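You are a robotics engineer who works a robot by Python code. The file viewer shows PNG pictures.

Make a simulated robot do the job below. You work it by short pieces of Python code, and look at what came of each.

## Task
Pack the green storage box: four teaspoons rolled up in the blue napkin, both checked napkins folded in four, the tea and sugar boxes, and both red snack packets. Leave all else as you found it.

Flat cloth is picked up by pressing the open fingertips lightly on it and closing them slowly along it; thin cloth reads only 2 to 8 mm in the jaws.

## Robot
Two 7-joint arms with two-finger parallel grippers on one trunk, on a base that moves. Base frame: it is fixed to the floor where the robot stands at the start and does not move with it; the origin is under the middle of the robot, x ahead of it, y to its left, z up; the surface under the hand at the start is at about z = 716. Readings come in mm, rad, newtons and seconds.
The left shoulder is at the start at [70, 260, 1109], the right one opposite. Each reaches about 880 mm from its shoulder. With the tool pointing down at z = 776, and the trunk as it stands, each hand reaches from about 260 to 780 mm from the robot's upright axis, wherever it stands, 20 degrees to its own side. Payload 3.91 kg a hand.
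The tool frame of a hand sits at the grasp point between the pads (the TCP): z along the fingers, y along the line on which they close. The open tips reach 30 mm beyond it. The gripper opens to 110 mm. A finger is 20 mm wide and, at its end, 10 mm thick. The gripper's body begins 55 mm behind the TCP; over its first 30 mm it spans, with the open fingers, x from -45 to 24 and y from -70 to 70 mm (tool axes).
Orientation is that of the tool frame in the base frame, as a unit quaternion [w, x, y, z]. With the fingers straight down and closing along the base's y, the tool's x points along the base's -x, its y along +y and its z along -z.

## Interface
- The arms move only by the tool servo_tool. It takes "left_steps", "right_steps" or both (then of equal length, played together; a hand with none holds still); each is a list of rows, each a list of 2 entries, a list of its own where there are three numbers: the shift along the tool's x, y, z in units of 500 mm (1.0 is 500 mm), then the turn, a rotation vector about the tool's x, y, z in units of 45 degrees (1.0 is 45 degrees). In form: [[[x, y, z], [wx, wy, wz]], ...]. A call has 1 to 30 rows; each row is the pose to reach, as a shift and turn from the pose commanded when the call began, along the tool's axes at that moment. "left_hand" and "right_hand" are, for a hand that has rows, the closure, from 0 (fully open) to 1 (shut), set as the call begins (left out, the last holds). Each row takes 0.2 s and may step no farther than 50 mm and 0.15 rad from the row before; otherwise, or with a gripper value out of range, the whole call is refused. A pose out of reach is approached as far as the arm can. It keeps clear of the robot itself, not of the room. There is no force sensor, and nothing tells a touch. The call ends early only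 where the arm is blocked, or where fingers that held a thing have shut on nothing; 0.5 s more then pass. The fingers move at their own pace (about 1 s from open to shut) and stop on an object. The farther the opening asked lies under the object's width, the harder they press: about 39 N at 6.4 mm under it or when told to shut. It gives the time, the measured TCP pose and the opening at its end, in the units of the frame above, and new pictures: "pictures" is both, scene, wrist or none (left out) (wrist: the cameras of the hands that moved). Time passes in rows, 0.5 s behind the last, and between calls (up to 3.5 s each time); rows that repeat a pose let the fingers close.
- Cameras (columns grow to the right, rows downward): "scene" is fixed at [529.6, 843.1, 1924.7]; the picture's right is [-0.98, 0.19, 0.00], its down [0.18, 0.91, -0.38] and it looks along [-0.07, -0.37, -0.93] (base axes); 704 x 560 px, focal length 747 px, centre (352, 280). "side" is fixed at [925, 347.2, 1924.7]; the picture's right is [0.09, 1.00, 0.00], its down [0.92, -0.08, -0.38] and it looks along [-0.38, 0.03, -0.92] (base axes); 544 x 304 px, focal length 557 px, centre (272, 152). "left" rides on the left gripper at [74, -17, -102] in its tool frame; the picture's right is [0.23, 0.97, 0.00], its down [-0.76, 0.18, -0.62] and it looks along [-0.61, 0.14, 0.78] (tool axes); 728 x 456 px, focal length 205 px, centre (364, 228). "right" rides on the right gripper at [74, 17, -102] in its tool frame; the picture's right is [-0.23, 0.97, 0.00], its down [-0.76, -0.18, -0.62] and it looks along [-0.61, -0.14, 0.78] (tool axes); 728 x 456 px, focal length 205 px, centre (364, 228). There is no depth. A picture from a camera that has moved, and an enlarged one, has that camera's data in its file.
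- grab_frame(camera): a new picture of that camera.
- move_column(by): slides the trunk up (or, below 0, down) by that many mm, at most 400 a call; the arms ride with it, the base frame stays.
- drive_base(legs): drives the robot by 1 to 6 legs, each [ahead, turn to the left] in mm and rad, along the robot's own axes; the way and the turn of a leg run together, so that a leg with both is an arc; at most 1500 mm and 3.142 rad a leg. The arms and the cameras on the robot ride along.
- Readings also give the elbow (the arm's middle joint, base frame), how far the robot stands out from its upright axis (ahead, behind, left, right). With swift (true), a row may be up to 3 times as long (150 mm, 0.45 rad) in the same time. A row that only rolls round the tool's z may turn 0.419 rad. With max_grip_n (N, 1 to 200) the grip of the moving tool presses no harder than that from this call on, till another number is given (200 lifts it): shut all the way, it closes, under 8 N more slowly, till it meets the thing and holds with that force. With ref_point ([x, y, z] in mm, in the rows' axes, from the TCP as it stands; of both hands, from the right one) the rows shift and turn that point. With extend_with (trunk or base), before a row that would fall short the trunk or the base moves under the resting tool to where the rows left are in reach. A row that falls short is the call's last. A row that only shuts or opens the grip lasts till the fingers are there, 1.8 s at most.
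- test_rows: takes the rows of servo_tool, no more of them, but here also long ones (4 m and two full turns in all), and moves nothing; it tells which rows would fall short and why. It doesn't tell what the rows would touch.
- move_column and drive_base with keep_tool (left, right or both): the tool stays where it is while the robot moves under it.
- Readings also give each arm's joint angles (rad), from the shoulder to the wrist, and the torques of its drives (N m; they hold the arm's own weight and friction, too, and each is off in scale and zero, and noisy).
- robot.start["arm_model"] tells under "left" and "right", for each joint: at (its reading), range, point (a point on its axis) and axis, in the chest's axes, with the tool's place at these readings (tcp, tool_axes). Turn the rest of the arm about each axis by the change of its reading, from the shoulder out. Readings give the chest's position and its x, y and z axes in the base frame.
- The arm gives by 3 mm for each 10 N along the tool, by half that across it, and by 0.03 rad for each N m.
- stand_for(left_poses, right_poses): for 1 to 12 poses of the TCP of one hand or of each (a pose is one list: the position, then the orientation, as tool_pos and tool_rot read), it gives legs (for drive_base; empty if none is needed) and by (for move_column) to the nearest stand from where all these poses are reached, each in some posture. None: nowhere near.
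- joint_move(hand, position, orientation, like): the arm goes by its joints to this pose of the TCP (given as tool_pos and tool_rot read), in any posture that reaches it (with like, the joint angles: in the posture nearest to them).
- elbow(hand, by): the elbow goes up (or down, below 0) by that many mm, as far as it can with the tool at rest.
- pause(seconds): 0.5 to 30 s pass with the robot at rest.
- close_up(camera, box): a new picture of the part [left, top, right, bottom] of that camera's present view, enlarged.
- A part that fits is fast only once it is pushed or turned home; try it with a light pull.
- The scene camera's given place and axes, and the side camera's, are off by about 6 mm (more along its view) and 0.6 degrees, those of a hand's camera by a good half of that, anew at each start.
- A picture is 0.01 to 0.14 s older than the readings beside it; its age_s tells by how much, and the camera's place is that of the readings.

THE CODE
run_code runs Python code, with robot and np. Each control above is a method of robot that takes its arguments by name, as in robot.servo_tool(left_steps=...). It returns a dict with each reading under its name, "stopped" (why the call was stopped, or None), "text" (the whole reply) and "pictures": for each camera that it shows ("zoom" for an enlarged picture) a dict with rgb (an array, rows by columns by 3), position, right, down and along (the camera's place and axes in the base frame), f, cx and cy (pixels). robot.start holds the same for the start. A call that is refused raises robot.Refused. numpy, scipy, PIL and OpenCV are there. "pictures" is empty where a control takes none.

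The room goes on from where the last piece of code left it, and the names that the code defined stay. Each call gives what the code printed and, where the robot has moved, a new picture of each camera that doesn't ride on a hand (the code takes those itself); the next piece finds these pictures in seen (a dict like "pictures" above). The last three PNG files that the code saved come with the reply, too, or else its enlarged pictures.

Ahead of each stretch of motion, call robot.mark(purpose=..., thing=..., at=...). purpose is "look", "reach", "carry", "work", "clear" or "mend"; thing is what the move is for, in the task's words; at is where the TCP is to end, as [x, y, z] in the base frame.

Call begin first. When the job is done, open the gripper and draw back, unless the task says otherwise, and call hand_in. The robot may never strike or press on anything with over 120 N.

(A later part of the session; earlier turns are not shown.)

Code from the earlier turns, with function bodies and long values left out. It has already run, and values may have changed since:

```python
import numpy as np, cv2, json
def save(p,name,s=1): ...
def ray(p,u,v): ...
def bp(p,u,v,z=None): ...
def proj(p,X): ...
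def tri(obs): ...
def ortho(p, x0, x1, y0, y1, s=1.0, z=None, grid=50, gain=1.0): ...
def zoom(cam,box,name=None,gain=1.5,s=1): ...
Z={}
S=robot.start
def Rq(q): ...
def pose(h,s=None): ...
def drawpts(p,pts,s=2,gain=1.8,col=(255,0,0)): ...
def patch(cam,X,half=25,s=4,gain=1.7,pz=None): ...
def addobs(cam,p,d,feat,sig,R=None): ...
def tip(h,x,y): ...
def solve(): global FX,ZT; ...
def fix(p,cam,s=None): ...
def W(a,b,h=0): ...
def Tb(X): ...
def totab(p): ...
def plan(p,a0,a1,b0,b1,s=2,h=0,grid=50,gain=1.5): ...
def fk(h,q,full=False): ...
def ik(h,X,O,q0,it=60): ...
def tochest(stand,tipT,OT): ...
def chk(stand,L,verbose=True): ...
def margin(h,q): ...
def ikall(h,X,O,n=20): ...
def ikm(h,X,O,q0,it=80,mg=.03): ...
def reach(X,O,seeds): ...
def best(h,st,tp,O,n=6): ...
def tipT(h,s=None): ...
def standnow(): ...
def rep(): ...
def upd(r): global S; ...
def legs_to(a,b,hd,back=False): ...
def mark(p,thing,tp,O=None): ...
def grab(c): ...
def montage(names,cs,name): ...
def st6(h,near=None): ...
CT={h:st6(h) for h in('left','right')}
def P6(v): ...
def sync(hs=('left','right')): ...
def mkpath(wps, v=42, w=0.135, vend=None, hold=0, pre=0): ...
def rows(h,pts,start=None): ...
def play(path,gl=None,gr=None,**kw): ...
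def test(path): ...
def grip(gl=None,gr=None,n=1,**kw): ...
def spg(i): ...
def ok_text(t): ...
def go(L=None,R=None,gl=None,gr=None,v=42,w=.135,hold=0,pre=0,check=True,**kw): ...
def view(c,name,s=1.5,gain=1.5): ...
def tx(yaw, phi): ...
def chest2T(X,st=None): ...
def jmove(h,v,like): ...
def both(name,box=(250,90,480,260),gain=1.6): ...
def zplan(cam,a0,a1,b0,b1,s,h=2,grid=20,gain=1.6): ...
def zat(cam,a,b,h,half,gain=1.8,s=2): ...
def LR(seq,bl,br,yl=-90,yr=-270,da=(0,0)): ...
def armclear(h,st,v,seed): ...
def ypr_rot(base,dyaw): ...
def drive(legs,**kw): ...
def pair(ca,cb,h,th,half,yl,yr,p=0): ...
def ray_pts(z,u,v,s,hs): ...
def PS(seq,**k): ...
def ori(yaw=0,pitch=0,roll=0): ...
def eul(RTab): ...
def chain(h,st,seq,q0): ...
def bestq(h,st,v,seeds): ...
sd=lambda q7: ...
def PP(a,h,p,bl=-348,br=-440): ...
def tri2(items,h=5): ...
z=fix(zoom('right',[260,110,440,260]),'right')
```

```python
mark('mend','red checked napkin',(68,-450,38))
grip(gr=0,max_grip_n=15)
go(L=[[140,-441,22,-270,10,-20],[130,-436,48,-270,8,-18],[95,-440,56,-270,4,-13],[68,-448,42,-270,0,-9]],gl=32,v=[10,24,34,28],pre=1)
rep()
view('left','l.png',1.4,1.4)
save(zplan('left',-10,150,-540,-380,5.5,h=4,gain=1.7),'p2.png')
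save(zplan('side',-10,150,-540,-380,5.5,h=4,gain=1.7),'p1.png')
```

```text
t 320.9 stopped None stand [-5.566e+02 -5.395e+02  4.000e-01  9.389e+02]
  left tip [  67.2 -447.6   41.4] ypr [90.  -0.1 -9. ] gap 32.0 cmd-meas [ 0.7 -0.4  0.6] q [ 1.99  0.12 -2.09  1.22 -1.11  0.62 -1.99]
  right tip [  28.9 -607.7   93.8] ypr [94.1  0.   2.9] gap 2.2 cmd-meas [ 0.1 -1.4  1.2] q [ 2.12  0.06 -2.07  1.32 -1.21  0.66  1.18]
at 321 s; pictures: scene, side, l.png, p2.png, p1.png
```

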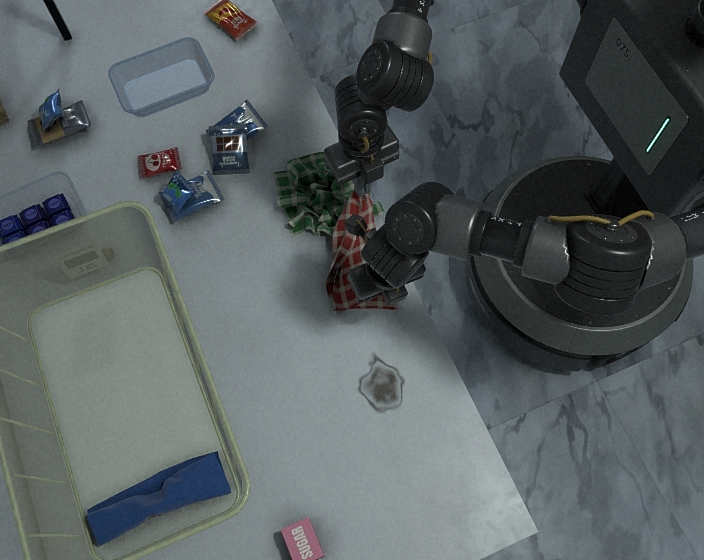

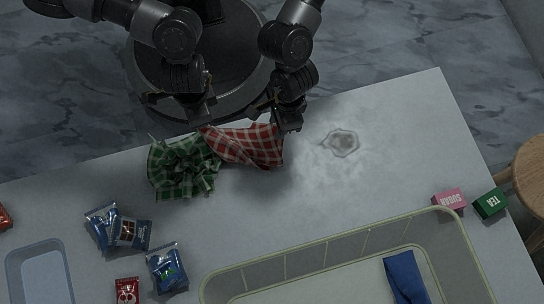

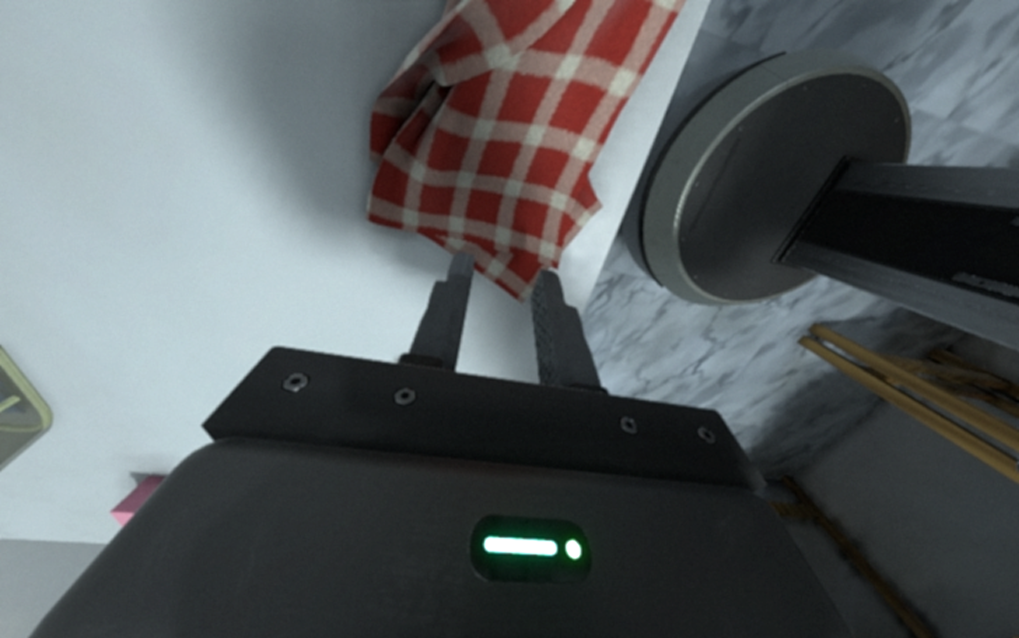

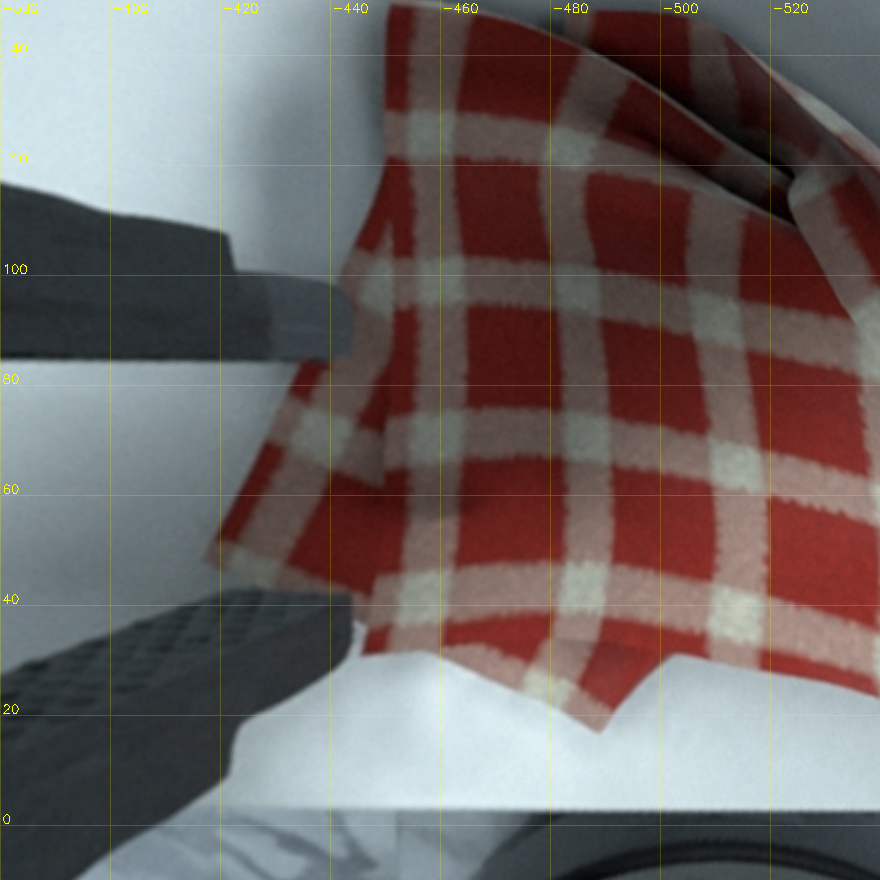

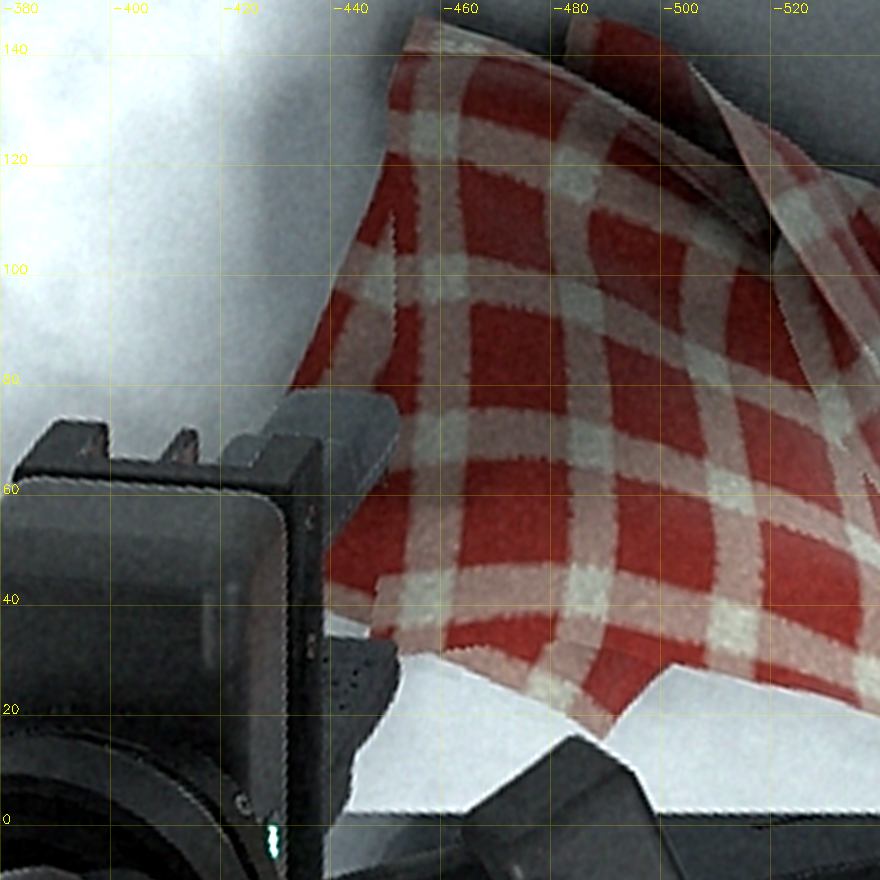

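```python
mark('mend','red checked napkin',(60,-461,1))
go(L=[[60,-460,14,-270,0,-3],[60,-461,5,-270,0,-1],[60,-461,1,-270,0,-1]],v=[22,8,4])
rep()
grip(gl=0,max_grip_n=7.5)
rep()
z=fix(zoom('left',[260,90,470,260]),'left'); save(np.clip(z['rgb']*1.8,0,255).astype('u1'),'p3.png',1.4)
save(zat('scene',60,-461,5,80,1.8,1.3),'p1.png')
save(zat('side',60,-461,5,80,1.8,1.5),'p2.png')
```

```text
t 322.2 stopped None stand [-5.572e+02 -5.398e+02  4.000e-01  9.390e+02]
  left tip [  59.4 -461.     2.9] ypr [90.   0.  -0.7] gap 32.0 cmd-meas [ 0.6  0.1 -1.9] q [ 1.95 -0.   -2.15  1.18 -1.15  0.57 -1.96]
  right tip [  28.4 -608.1   94.1] ypr [94.1  0.   2.9] gap 2.2 cmd-meas [ 0.6 -1.   0.9] q [ 2.12  0.06 -2.07  1.32 -1.21  0.66  1.18]
t 324.6 stopped None stand [-5.571e+02 -5.398e+02  4.000e-01  9.388e+02]
  left tip [  59.5 -461.     2.9] ypr [90.1  0.1 -0.8] gap 2.0 cmd-meas [ 0.6  0.1 -1.9] q [ 1.95 -0.   -2.15  1.18 -1.15  0.57 -1.95]
  right tip [  28.4 -608.2   94.1] ypr [94.1  0.   2.9] gap 2.2 cmd-meas [ 0.6 -0.9  0.9] q [ 2.12  0.06 -2.07  1.32 -1.21  0.66  1.18]
at 325 s; pictures: scene, side, p3.png, p1.png, p2.png
```

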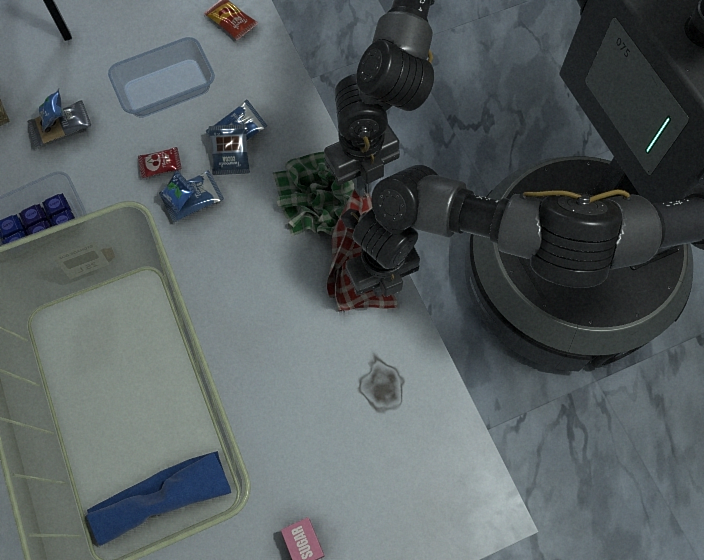

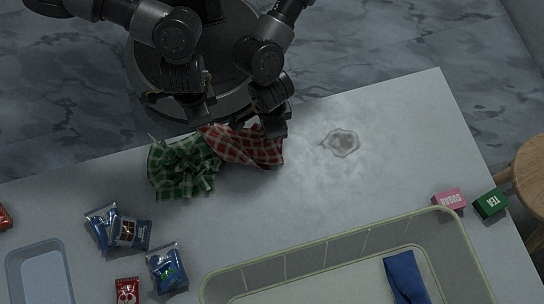

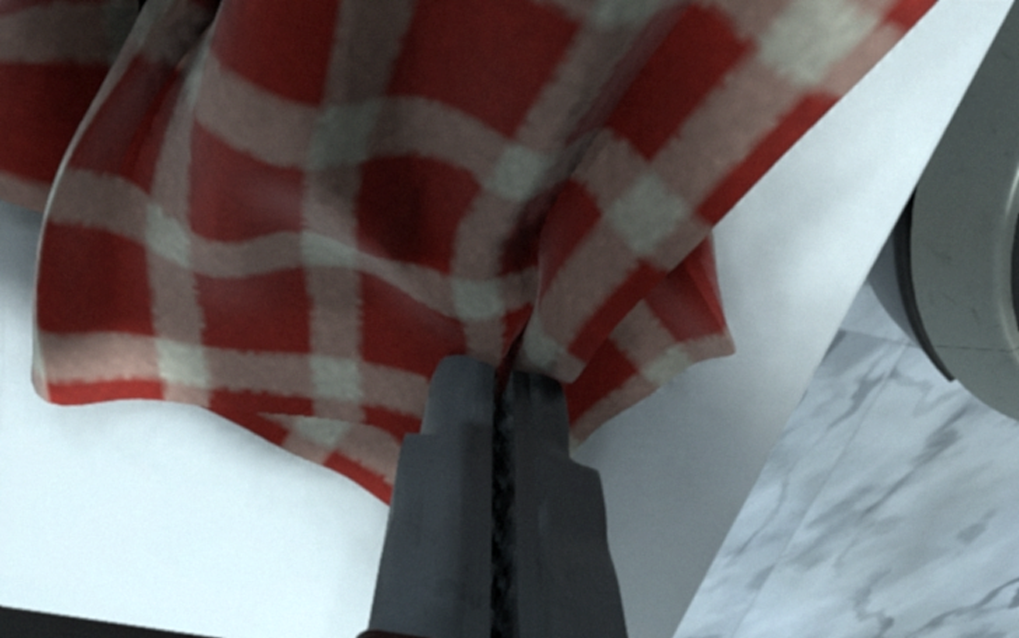

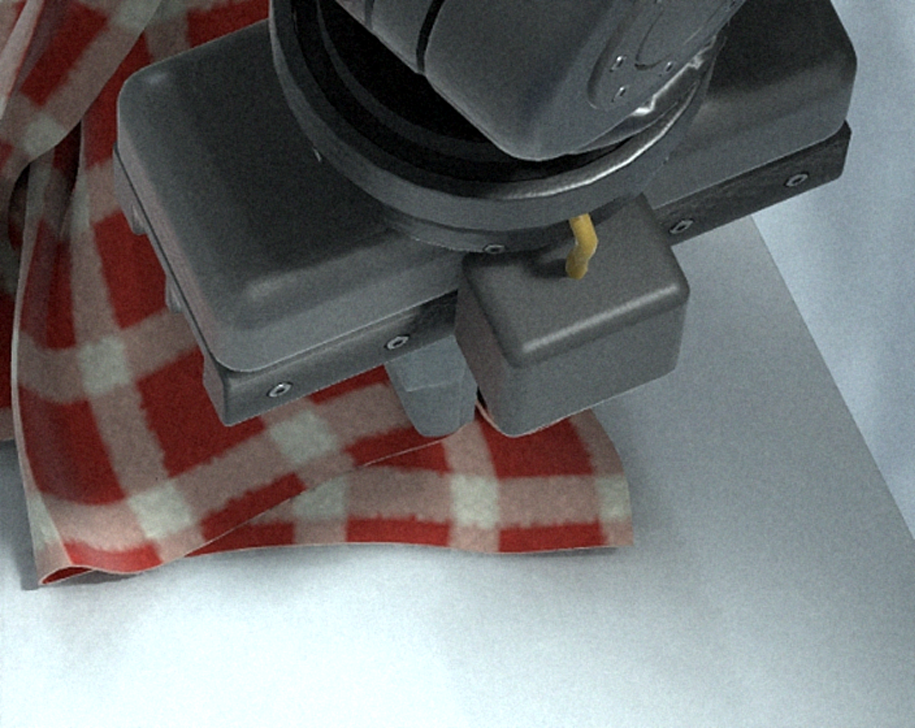

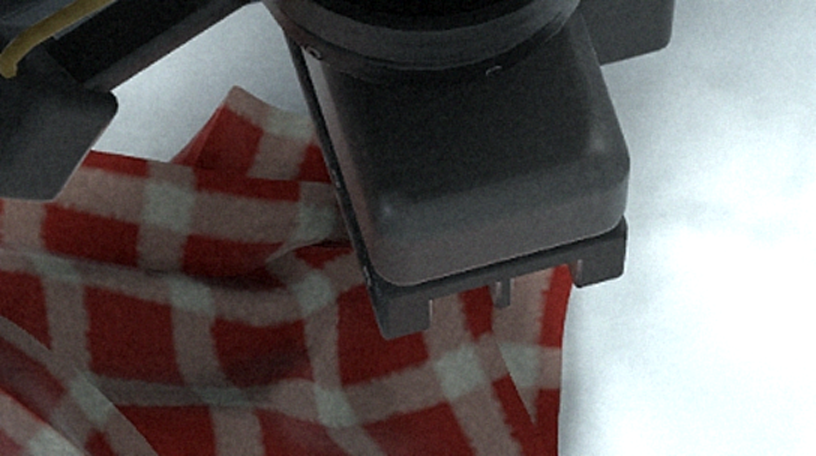

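```python
mark('mend','red checked napkin',(20,-392,262))
go(L=[[60,-460,12,-270,0,-1],[52,-425,90,-270,0,-2],[35,-400,180,-270,0,-2],[20,-392,262,-270,0,-2]],R=[[29,-608,98,-266,0,3],[32,-604,135,-268,0,3],[30,-604,195,-270,0,2],[20,-606,262,-270,0,2]],gl=0,gr=0,v=[8,28,34,34],max_grip_n=15)
rep()
view('left','l.png',1.4,1.4); view('right','r.png',1.4,1.4)
save(zat('side',20,-500,150,190,1.8,1.9),'p2.png')
```

```text
t 327.3 stopped None stand [-5.564e+02 -5.397e+02  4.000e-01  9.400e+02]
  left tip [  19.6 -393.8  262. ] ypr [90.  -0.1 -2.2] gap 2.0 cmd-meas [ 0.3  1.7 -0. ] q [ 2.48 -0.02 -2.46  1.13 -1.23  1.19 -2.22]
  right tip [  19.5 -603.   262.1] ypr [90.   0.1  2.2] gap 2.0 cmd-meas [ 0.6 -2.9 -0.1] q [ 2.46 -0.17 -2.45  1.01 -1.2   1.27  1.04]
at 330 s; pictures: scene, side, l.png, r.png, p2.png
```

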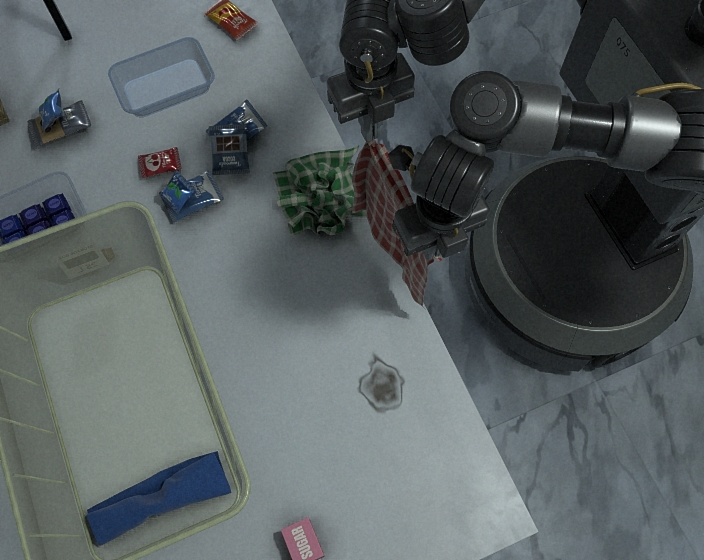

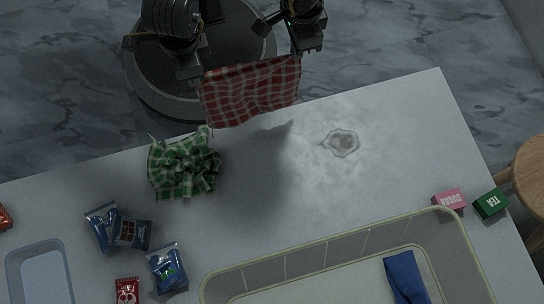

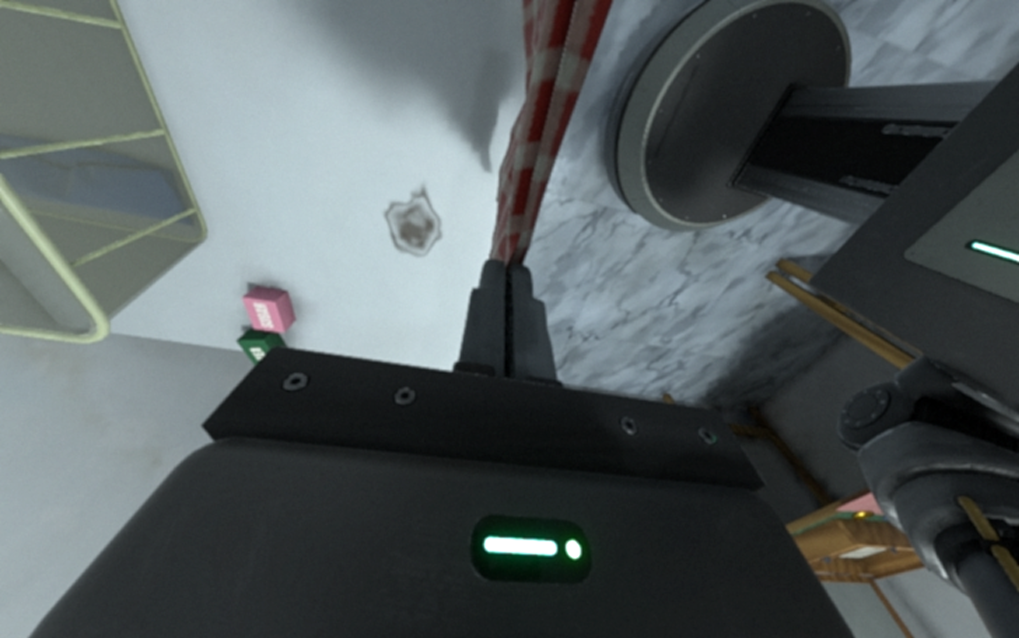

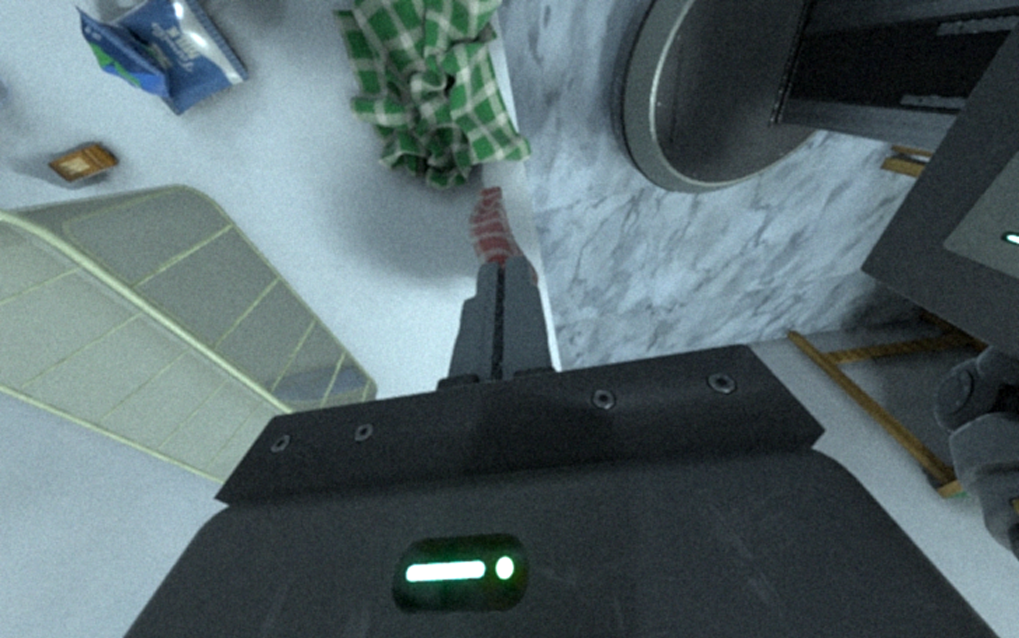

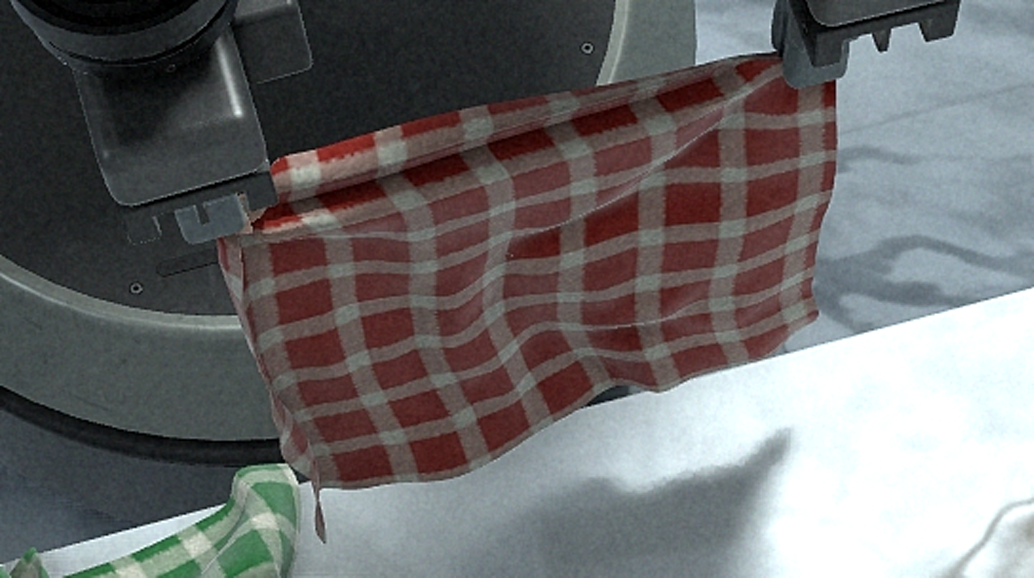

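```python
qL=np.array(S['left_joint angles']);qR=np.array(S['right_joint angles'])
for st in [(-407,-529,8,940),(-407,-529,8,1060),(-407,-535,4,1060)]:
    print(st)
    chain('right',st,[[170,-600,262,-270,0,2],[203,-560,240,-355,0,0],[203,-400,88,-355,0,0],[203,-520,8,-355,0,0]],qR)
    chain('left',st,[[170,-392,262,-270,0,-2],[-12,-560,240,-180,0,0],[-12,-400,88,-180,0,0],[-12,-520,8,-180,0,0]],qL)
save(zat('side',20,-600,170,90,2.0,1.6),'p2.png')
save(zat('scene',20,-590,170,110,2.0,1.4),'p1.png')
```

```text
(-407, -529, 8, 940)
    [170.0, -600.0, 262.0, -270.0, 0.0, 2.0] [2.48, 0.06, -2.33, 1.2, -1.34, 1.09, 1.06] 0.0 0.13 elb [-54.0, -742.0, 511.0] w [110.0, -575.0, 519.0]
    [203.0, -560.0, 240.0, -355.0, 0.0, 0.0] [2.35, -0.17, -2.52, 0.87, -1.43, 1.24, 2.33] 0.0 0.03 elb [-34.0, -658.0, 466.0] w [148.0, -512.0, 485.0]
    [203.0, -400.0, 88.0, -355.0, 0.0, 0.0] [2.11, -0.37, -2.45, 0.85, -0.95, 1.06, 2.97] 7.3 0.03 elb [-17.0, -580.0, 381.0] w [131.0, -403.0, 345.0]
    [203.0, -520.0, 8.0, -355.0, 0.0, 0.0] [2.04, -0.02, -2.3, 1.3, -0.96, 0.64, 2.97] 0.0 0.03 elb [37.0, -697.0, 377.0] w [157.0, -516.0, 290.0]
    [170.0, -392.0, 262.0, -270.0, 0.0, -2.0] [2.43, -0.23, -2.54, 0.93, -1.13, 1.35, -2.23] 4.4 0.03 elb [-105.0, -327.0, 485.0] w [106.0, -429.0, 499.0]
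    [-12.0, -560.0, 240.0, -180.0, 0.0, 0.0] [2.45, -0.21, -1.64, 1.42, -1.44, 0.89, -0.05] 0.0 0.03 elb [-128.0, -336.0, 504.0] w [-72.0, -563.0, 509.0]
    [-12.0, -400.0, 88.0, -180.0, 0.0, 0.0] [2.09, 0.22, -1.66, 2.07, -1.34, 0.46, 0.17] 0.1 0.12 elb [-58.0, -163.0, 411.0] w [-46.0, -394.0, 377.0]
    [-12.0, -520.0, 8.0, -180.0, 0.0, 0.0] [1.95, -0.11, -1.72, 1.86, -1.28, 0.3, 0.29] 0.0 0.19 elb [-19.0, -287.0, 357.0] w [-34.0, -514.0, 302.0]
(-407, -529, 8, 1060)
    [170.0, -600.0, 262.0, -270.0, 0.0, 2.0] [2.23, 0.25, -2.04, 1.48, -1.31, 0.67, 1.32] 0.0 0.15 elb [8.0, -800.0, 563.0] w [124.0, -598.0, 543.0]
    [203.0, -560.0, 240.0, -355.0, 0.0, 0.0] [2.11, 0.08, -2.01, 1.18, -1.44, 0.64, 2.64] 0.0 0.03 elb [28.0, -734.0, 528.0] w [161.0, -541.0, 522.0]
    [203.0, -400.0, 88.0, -355.0, 0.0, 0.0] [1.88, -0.37, -2.42, 0.83, -0.95, 0.83, 2.97] 1.5 0.03 elb [9.0, -575.0, 427.0] w [145.0, -397.0, 360.0]
    [203.0, -520.0, 8.0, -355.0, 0.0, 0.0] [1.81, -0.03, -2.32, 1.24, -0.91, 0.45, 2.96] 0.0 0.04 elb [62.0, -690.0, 413.0] w [169.0, -517.0, 298.0]
    [170.0, -392.0, 262.0, -270.0, 0.0, -2.0] [2.22, -0.05, -2.18, 1.17, -1.21, 0.85, -2.09] 0.1 0.25 elb [-60.0, -263.0, 559.0] w [119.0, -412.0, 534.0]
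    [-12.0, -560.0, 240.0, -180.0, 0.0, 0.0] [2.12, -0.19, -1.54, 1.65, -1.44, 0.53, 0.18] 0.0 0.03 elb [-52.0, -319.0, 538.0] w [-51.0, -553.0, 527.0]
    [-12.0, -400.0, 88.0, -180.0, 0.0, 0.0] [1.81, 0.19, -1.73, 2.1, -1.35, 0.14, 0.2] 0.1 0.11 elb [-16.0, -168.0, 430.0] w [-23.0, -398.0, 385.0]
    [-12.0, -520.0, 8.0, -180.0, 0.0, 0.0] [1.65, -0.15, -1.82, 1.79, -1.3, 0.02, 0.22] 0.0 0.16 elb [4.0, -294.0, 366.0] w [-13.0, -520.0, 306.0]
(-407, -535, 4, 1060)
    [170.0, -600.0, 262.0, -270.0, 0.0, 2.0] [2.22, 0.13, -2.06, 1.37, -1.29, 0.72, 1.27] 0.0 0.18 elb [-8.0, -788.0, 563.0] w [121.0, -595.0, 541.0]
    [203.0, -560.0, 240.0, -355.0, 0.0, 0.0] [2.1, -0.07, -2.06, 1.01, -1.44, 0.72, 2.55] 0.0 0.03 elb [8.0, -715.0, 522.0] w [159.0, -535.0, 518.0]
    [203.0, -400.0, 88.0, -355.0, 0.0, 0.0] [1.92, -0.37, -2.41, 0.97, -0.84, 0.81, 2.97] 29.6 0.03 elb [1.0, -610.0, 443.0] w [131.0, -436.0, 358.0]
    [203.0, -520.0, 8.0, -355.0, 0.0, 0.0] [1.76, -0.15, -2.29, 1.08, -0.97, 0.5, 2.87] 0.0 0.13 elb [42.0, -684.0, 396.0] w [166.0, -513.0, 296.0]
    [170.0, -392.0, 262.0, -270.0, 0.0, -2.0] [2.23, 0.08, -2.15, 1.3, -1.23, 0.79, -2.04] 0.1 0.24 elb [-47.0, -247.0, 565.0] w [121.0, -407.0, 537.0]
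    [-12.0, -560.0, 240.0, -180.0, 0.0, 0.0] [2.11, -0.1, -1.54, 1.75, -1.44, 0.52, 0.26] 0.0 0.03 elb [-32.0, -317.0, 539.0] w [-49.0, -550.0, 527.0]
    [-12.0, -400.0, 88.0, -180.0, 0.0, 0.0] [1.81, 0.29, -1.73, 2.19, -1.37, 0.13, 0.26] 0.1 0.1 elb [1.0, -168.0, 427.0] w [-22.0, -397.0, 385.0]
    [-12.0, -520.0, 8.0, -180.0, 0.0, 0.0] [1.64, -0.06, -1.81, 1.88, -1.32, -0.01, 0.29] 0.0 0.15 elb [23.0, -296.0, 363.0] w [-11.0, -520.0, 306.0]
at 330 s; pictures: p2.png, p1.png
```

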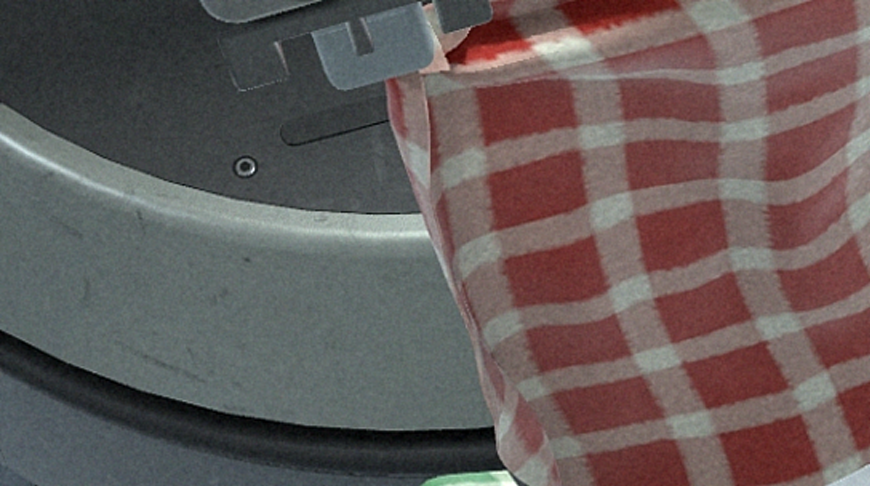

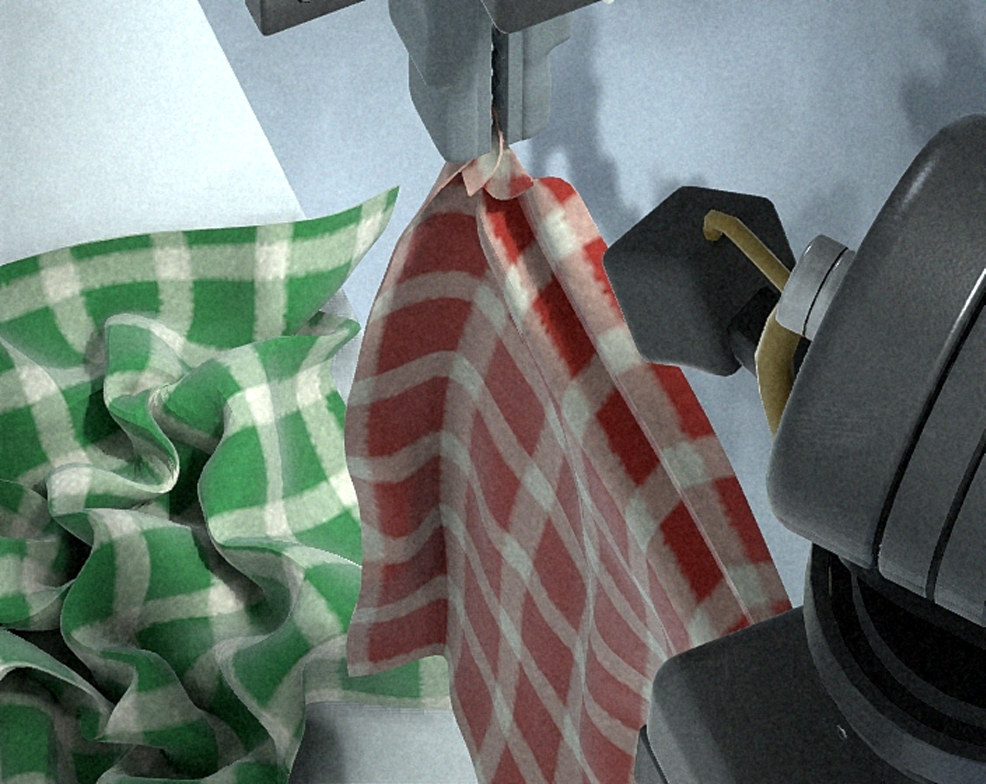

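```python
for st in [(-408,-527,10,940),(-430,-528,10,940)]:
    print(st)
    chain('right',st,[[170,-600,262,-270,0,2],[203,-555,215,-330,4,-8],[203,-396,88,-330,4,8],[203,-505,8,-330,4,0]],qR)
    chain('left',st,[[170,-392,262,-270,0,-2],[-8,-555,215,-180,4,-8],[-8,-396,88,-180,4,8],[-8,-505,8,-180,4,0]],qL)
```

```text
(-408, -527, 10, 940)
    [170.0, -600.0, 262.0, -270.0, 0.0, 2.0] [2.48, 0.12, -2.3, 1.24, -1.38, 1.04, 1.06] 0.0 0.08 elb [-46.0, -749.0, 511.0] w [112.0, -576.0, 522.0]
    [203.0, -555.0, 215.0, -330.0, 4.0, -8.0] [2.35, -0.12, -2.39, 1.03, -1.44, 0.98, 2.06] 0.2 0.03 elb [-28.0, -657.0, 471.0] w [130.0, -485.0, 466.0]
    [203.0, -396.0, 88.0, -330.0, 4.0, 8.0] [2.04, -0.15, -2.04, 1.0, -1.18, 0.64, 2.44] 0.1 0.25 elb [23.0, -631.0, 380.0] w [138.0, -427.0, 364.0]
    [203.0, -505.0, 8.0, -330.0, 4.0, 0.0] [1.96, 0.06, -2.07, 1.33, -1.19, 0.42, 2.49] 0.0 0.28 elb [56.0, -706.0, 356.0] w [151.0, -501.0, 296.0]
    [170.0, -392.0, 262.0, -270.0, 0.0, -2.0] [2.42, -0.27, -2.54, 0.89, -1.1, 1.37, -2.22] 8.2 0.03 elb [-110.0, -330.0, 478.0] w [101.0, -428.0, 495.0]
    [-8.0, -555.0, 215.0, -180.0, 4.0, -8.0] [2.26, -0.11, -1.43, 1.59, -1.44, 0.61, 0.09] 0.0 0.03 elb [-91.0, -280.0, 465.0] w [-72.0, -511.0, 492.0]
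    [-8.0, -396.0, 88.0, -180.0, 4.0, 8.0] [2.12, 0.08, -1.67, 2.02, -1.44, 0.43, 0.17] 0.0 0.03 elb [-64.0, -202.0, 421.0] w [-60.0, -431.0, 374.0]
    [-8.0, -505.0, 8.0, -180.0, 4.0, 0.0] [1.94, -0.12, -1.7, 1.9, -1.31, 0.22, 0.28] 0.0 0.16 elb [-28.0, -273.0, 355.0] w [-45.0, -500.0, 302.0]
(-430, -528, 10, 940)
    [170.0, -600.0, 262.0, -270.0, 0.0, 2.0] [2.47, 0.04, -2.45, 1.14, -1.31, 1.14, 1.01] 0.0 0.12 elb [-66.0, -725.0, 507.0] w [110.0, -571.0, 515.0]
    [203.0, -555.0, 215.0, -330.0, 4.0, -8.0] [2.3, -0.19, -2.54, 0.87, -1.44, 1.09, 1.95] 2.0 0.03 elb [-46.0, -633.0, 452.0] w [130.0, -478.0, 457.0]
    [203.0, -396.0, 88.0, -330.0, 4.0, 8.0] [2.0, -0.22, -2.09, 0.79, -1.25, 0.71, 2.29] 0.1 0.18 elb [-3.0, -607.0, 363.0] w [136.0, -419.0, 362.0]
    [203.0, -505.0, 8.0, -330.0, 4.0, 0.0] [1.91, 0.04, -2.04, 1.18, -1.26, 0.42, 2.36] 0.0 0.2 elb [38.0, -697.0, 340.0] w [152.0, -497.0, 296.0]
    [170.0, -392.0, 262.0, -270.0, 0.0, -2.0] [2.44, -0.22, -2.54, 0.98, -0.74, 1.34, -1.89] 31.3 0.03 elb [-138.0, -312.0, 488.0] w [76.0, -408.0, 493.0]
    [-8.0, -555.0, 215.0, -180.0, 4.0, -8.0] [2.28, -0.12, -1.5, 1.51, -1.4, 0.64, 0.02] 0.0 0.06 elb [-116.0, -286.0, 468.0] w [-73.0, -515.0, 491.0]
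    [-8.0, -396.0, 88.0, -180.0, 4.0, 8.0] [2.12, 0.07, -1.71, 1.93, -1.44, 0.42, 0.08] 0.0 0.03 elb [-85.0, -206.0, 420.0] w [-60.0, -434.0, 373.0]
    [-8.0, -505.0, 8.0, -180.0, 4.0, 0.0] [1.94, -0.12, -1.73, 1.81, -1.3, 0.24, 0.2] 0.0 0.17 elb [-50.0, -273.0, 355.0] w [-46.0, -501.0, 301.0]
at 330 s; pictures: none, as the robot has not moved
```

```python
Ls=[];Rs=[]
for t in np.linspace(0,1,7)[1:]:
    th=-90+80*t; c=np.array([20,-499,262])*(1-t)+np.array([-40,-550,238])*t
    d=np.array([np.cos(np.radians(th)),np.sin(np.radians(th)),0])*(103+4*t)
    Ls.append([*(c-d),-270+80*t,4*t,-2-4*t]); Rs.append([*(c+d),-270-70*t,4*t,2-8*t])
print(np.round(Ls[-1]),np.round(Rs[-1]))
go(L=Ls,R=Rs,check='only')
```

```text
[-145. -531.  238. -190.    4.   -6.] [  65. -569.  238. -340.    4.   -6.]
12 right hand would fall short: row 4, 5, 6, 7, 8, 9, 10, 11, 12 (row 4: joint 3 at its end (1 is at the shoulder); short by 9.0 mm and 0.105 rad; the last pose is in reach with the trunk moved by 100.0 mm; with extend_with the robot looks for a place from which the rows are in reach)
at 330 s; pictures: scene, side
```

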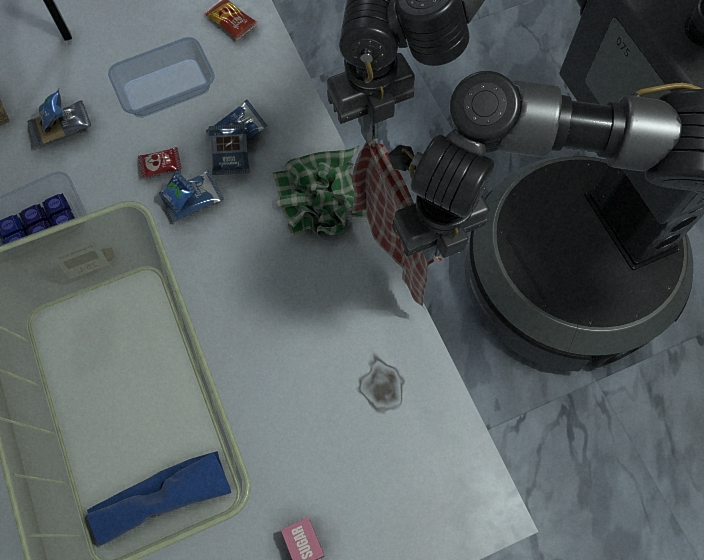

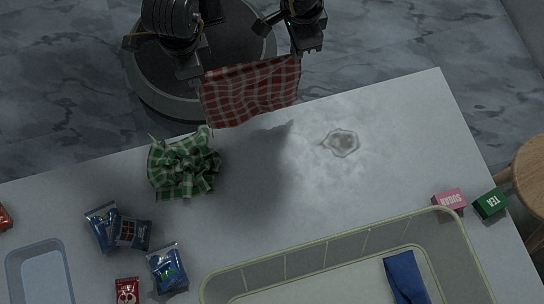

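```python
mark('mend','red checked napkin',(-8,-552,232))
upd(robot.move_column(by=130)); sync()
drive([[150,float(np.radians(10))]])
L0=CT['left'].copy();R0=CT['right'].copy(); c0=(L0[:3]+R0[:3])/2; th0=np.degrees(np.arctan2(R0[1]-L0[1],R0[0]-L0[0])); print(c0,th0,np.linalg.norm(L0[:3]-R0[:3]))
Ls=[];Rs=[]
for t in np.linspace(0,1,7)[1:]:
    th=th0*(1-t); c=c0*(1-t)+np.array([98,-550,232])*t
    d=np.array([np.cos(np.radians(th)),np.sin(np.radians(th)),0])*(103+4*t)
    Ls.append([*(c-d),*(L0[3:]*(1-t)+np.array([-180,4,-6])*t)]); Rs.append([*(c+d),*(R0[3:]*(1-t)+np.array([-330,2,-6])*t)])
go(L=Ls,R=Rs,check='only')
```

```text
t 334.0 stopped None stand [-409.  -526.7   10.1 1070. ]
  left tip [ 133.5 -285.3  392.4] ypr [99.8  0.2 -2.2] gap 2.0 cmd-meas [0. 0. 0.] q [ 2.48 -0.01 -2.46  1.13 -1.22  1.19 -2.21]
  right tip [ 169.7 -491.4  392.9] ypr [99.8 -0.2  2.2] gap 2.0 cmd-meas [0. 0. 0.] q [ 2.45 -0.17 -2.46  1.01 -1.2   1.28  1.03]
[ 151.62215221 -388.32080547  392.67214855] -80.03351607055058 209.26671464797812
12 every row is in reach
at 335 s; pictures: scene, side
```

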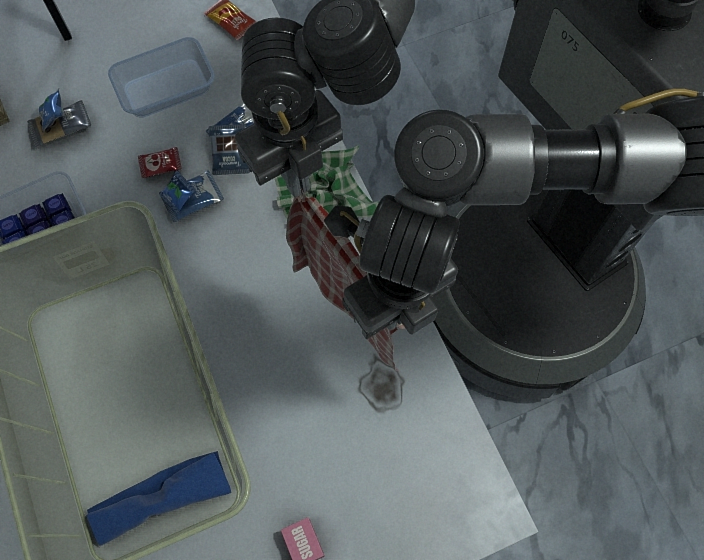

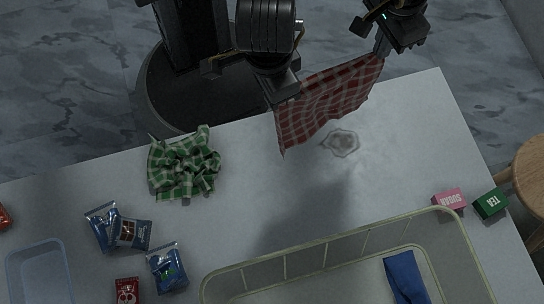

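```python
go(L=Ls,R=Rs,v=36,w=.12)
rep()
view('left','l.png',1.4,1.4)
save(zat('side',98,-550,120,190,1.8,1.9),'p2.png')
save(zat('scene',98,-550,120,190,1.8,1.5),'p1.png')
```

```text
t 340.3 stopped None stand [-408.2 -526.4   10.1 1070.2]
  left tip [  -7.6 -548.7  231.7] ypr [179.9   4.2  -6. ] gap 2.0 cmd-meas [-1.2 -1.2  0.3] q [ 2.16 -0.12 -1.64  1.81 -1.18  0.43  0.28]
  right tip [ 205.2 -549.6  231.1] ypr [29.9  1.9 -5.7] gap 2.0 cmd-meas [-0.2 -0.3  0.9] q [ 2.18  0.02 -2.24  1.28 -1.25  0.71  2.36]
at 343 s; pictures: scene, side, l.png, p2.png, p1.png
```

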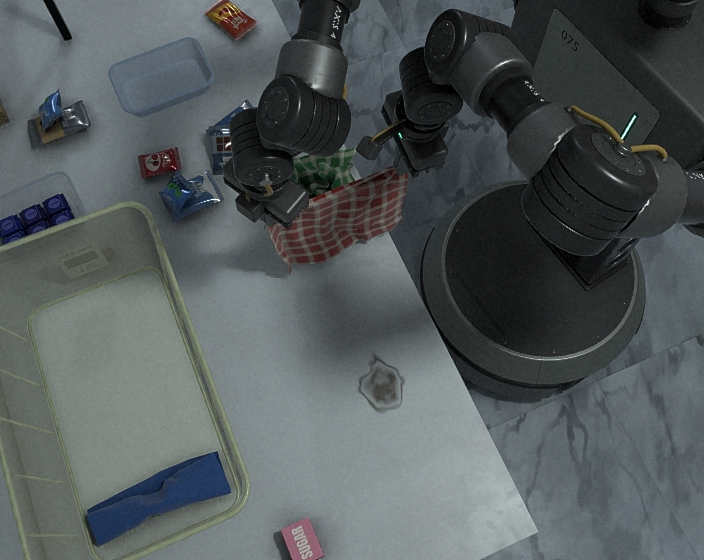

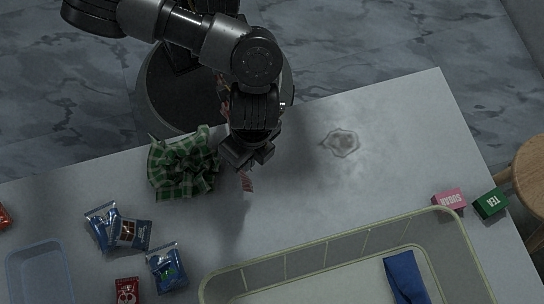

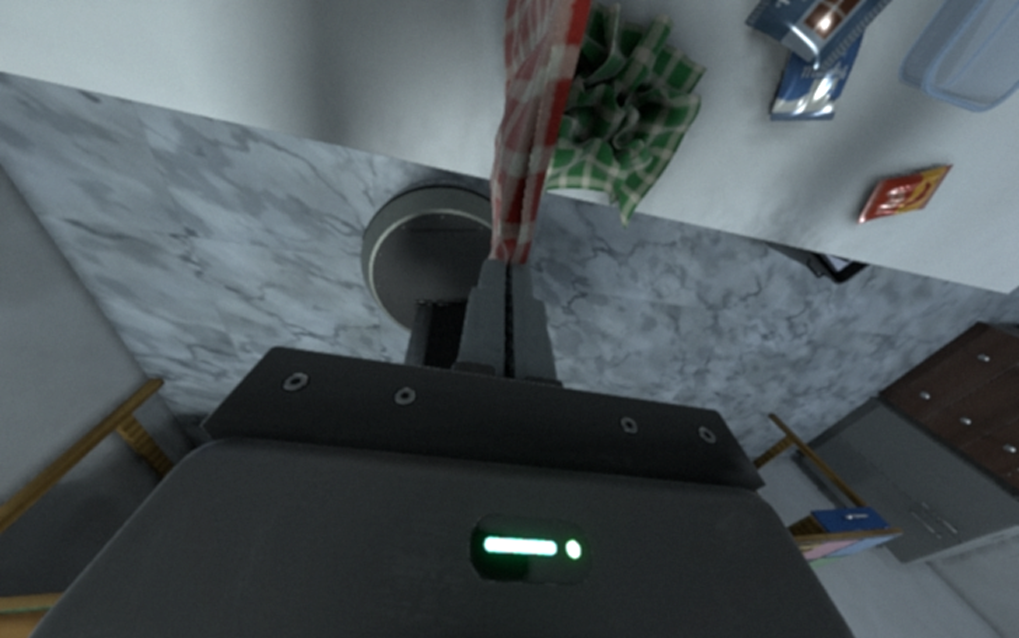

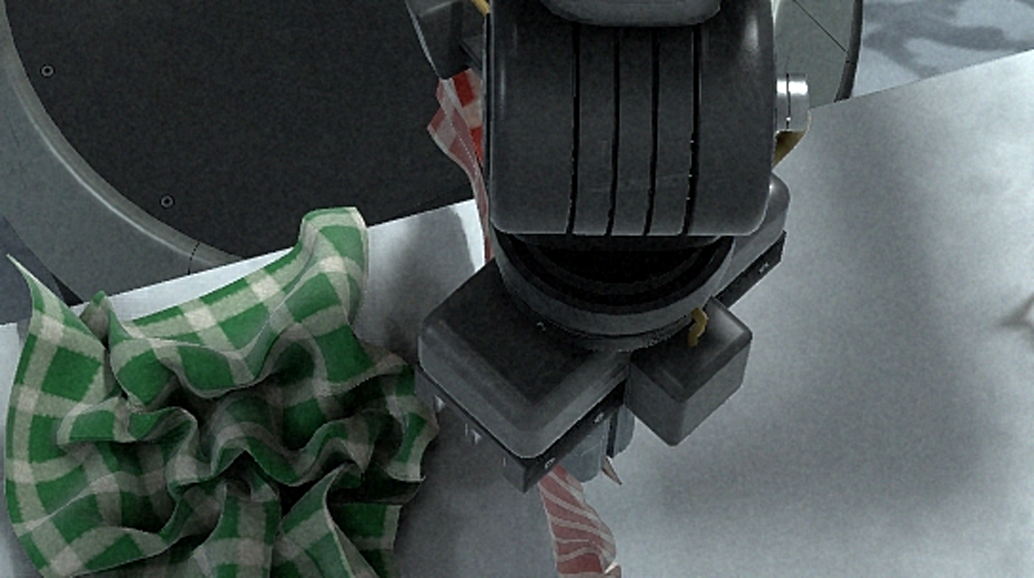

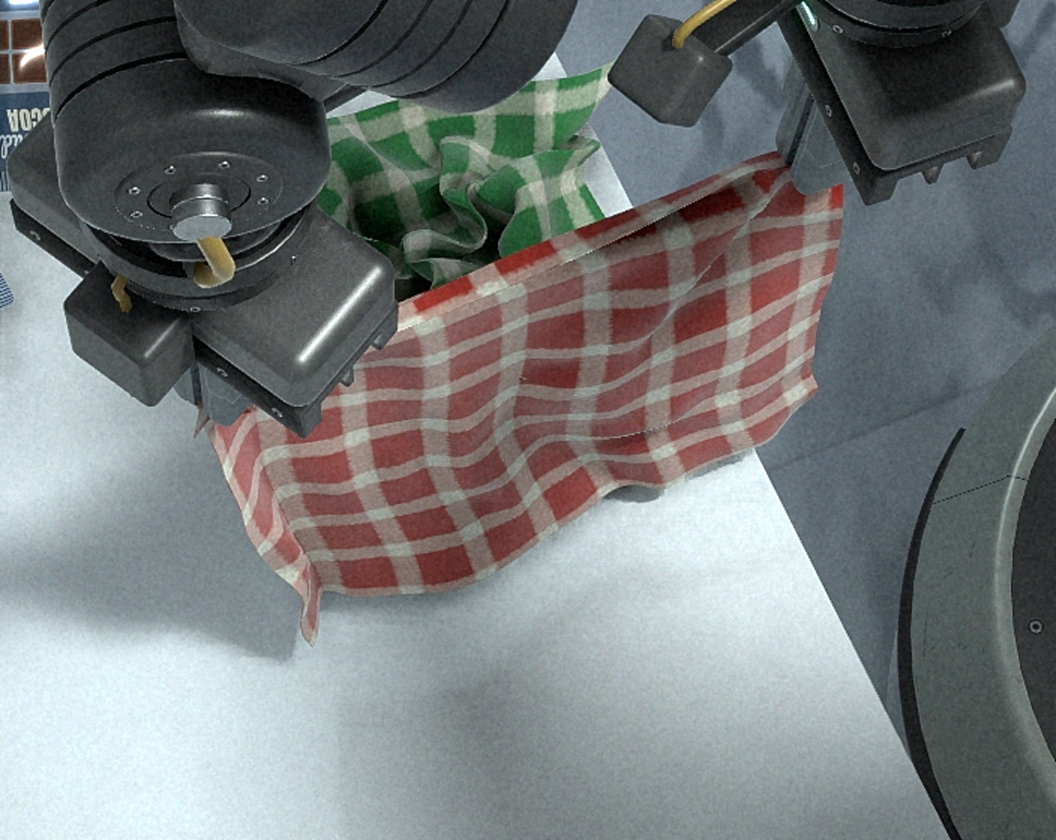

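```python
zs=Z['scene']
save(zat('side',200,-535,20,90,1.8,1.6),'p2.png'); zd=Z['side']
view('right','r.png',1.4,1.4)
for h in (5,15,25): print(h,[Tb(bp(zs,u/1.5,v/1.5,715+h)).round(0) for u,v in [(312,645),(322,592),(470,582),(615,487),(817,388)]])
```

```text
5 [array([ 193., -549.,    5.]), array([ 181., -568.,    5.]), array([ 127., -549.,    5.]), array([  58., -564.,    5.]), array([ -33., -572.,    5.])]
15 [array([ 194., -544.,   15.]), array([ 182., -564.,   15.]), array([ 128., -545.,   15.]), array([  60., -559.,   15.]), array([ -31., -567.,   15.])]
25 [array([ 195., -540.,   25.]), array([ 183., -559.,   25.]), array([ 129., -540.,   25.]), array([  62., -555.,   25.]), array([ -28., -563.,   25.])]
at 343 s; pictures: p2.png, r.png
```

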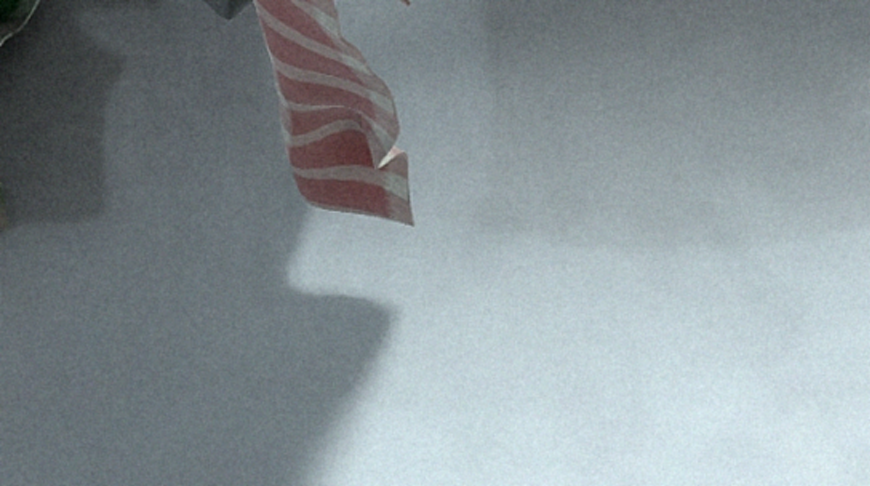

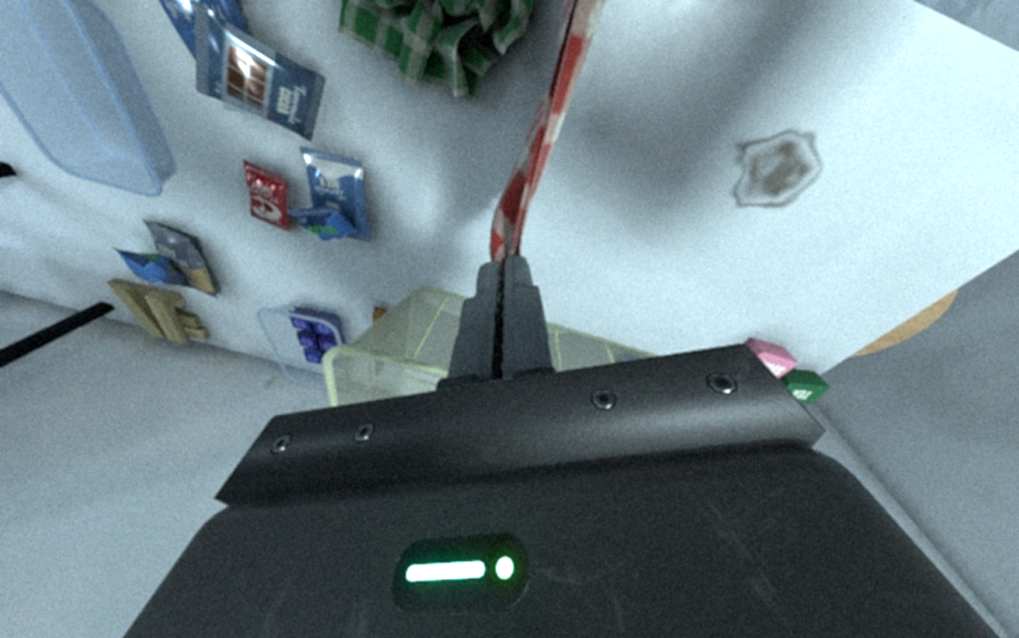

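```python
for a,b in [((312,645),(414,225)),((322,592),(305,205))]:
    X,e=tri([(zs,a[0]/1.5,a[1]/1.5),(zd,b[0]/1.6,b[1]/1.6)]); print(Tb(X).round(1),np.round(e,1))
```

```text
[ 195.1 -539.7   26.1] [0.2 0.2]
[ 183.2 -560.    22.8] [0.3 0.3]
at 343 s; pictures: none, as the robot has not moved
```

```python
def FB(seq,aL=-8,aR=206,yl=-180,yr=-330,pl=4,pr=2):
    return dict(L=[[aL+da,b,h,yl,pl,r] for da,b,h,r in seq],R=[[aR+da,b,h,yr,pr,r] for da,b,h,r in seq])
mark('work','red checked napkin',(-10,-398,92))
go(**FB([(30,-556,216,-8),(20,-545,200,-8),(0,-508,197,-6),(-3,-470,178,-3),(-3,-432,136,1),(-2,-398,92,5)]),v=[20,14,16,20,24,22])
rep()
save(zplan('scene',-60,260,-600,-360,3.3,h=2,gain=1.7),'p1.png')
view('left','l.png',1.4,1.4); view('right','r.png',1.4,1.4)
```

```text
t 346.1 stopped None stand [-408.4 -526.3   10.1 1070.8]
  left tip [  -8.3 -397.    91.3] ypr [-179.8    4.3    5.1] gap 2.0 cmd-meas [-1.5 -1.   0.7] q [ 1.95  0.04 -1.94  2.08 -1.19  0.12  0.26]
  right tip [ 204.1 -397.3   91.8] ypr [30.   2.1  5.1] gap 2.0 cmd-meas [-0.  -0.7  0.2] q [ 1.83 -0.18 -2.13  0.98 -1.09  0.52  2.47]
at 346 s; pictures: scene, side, p1.png, l.png, r.png
```

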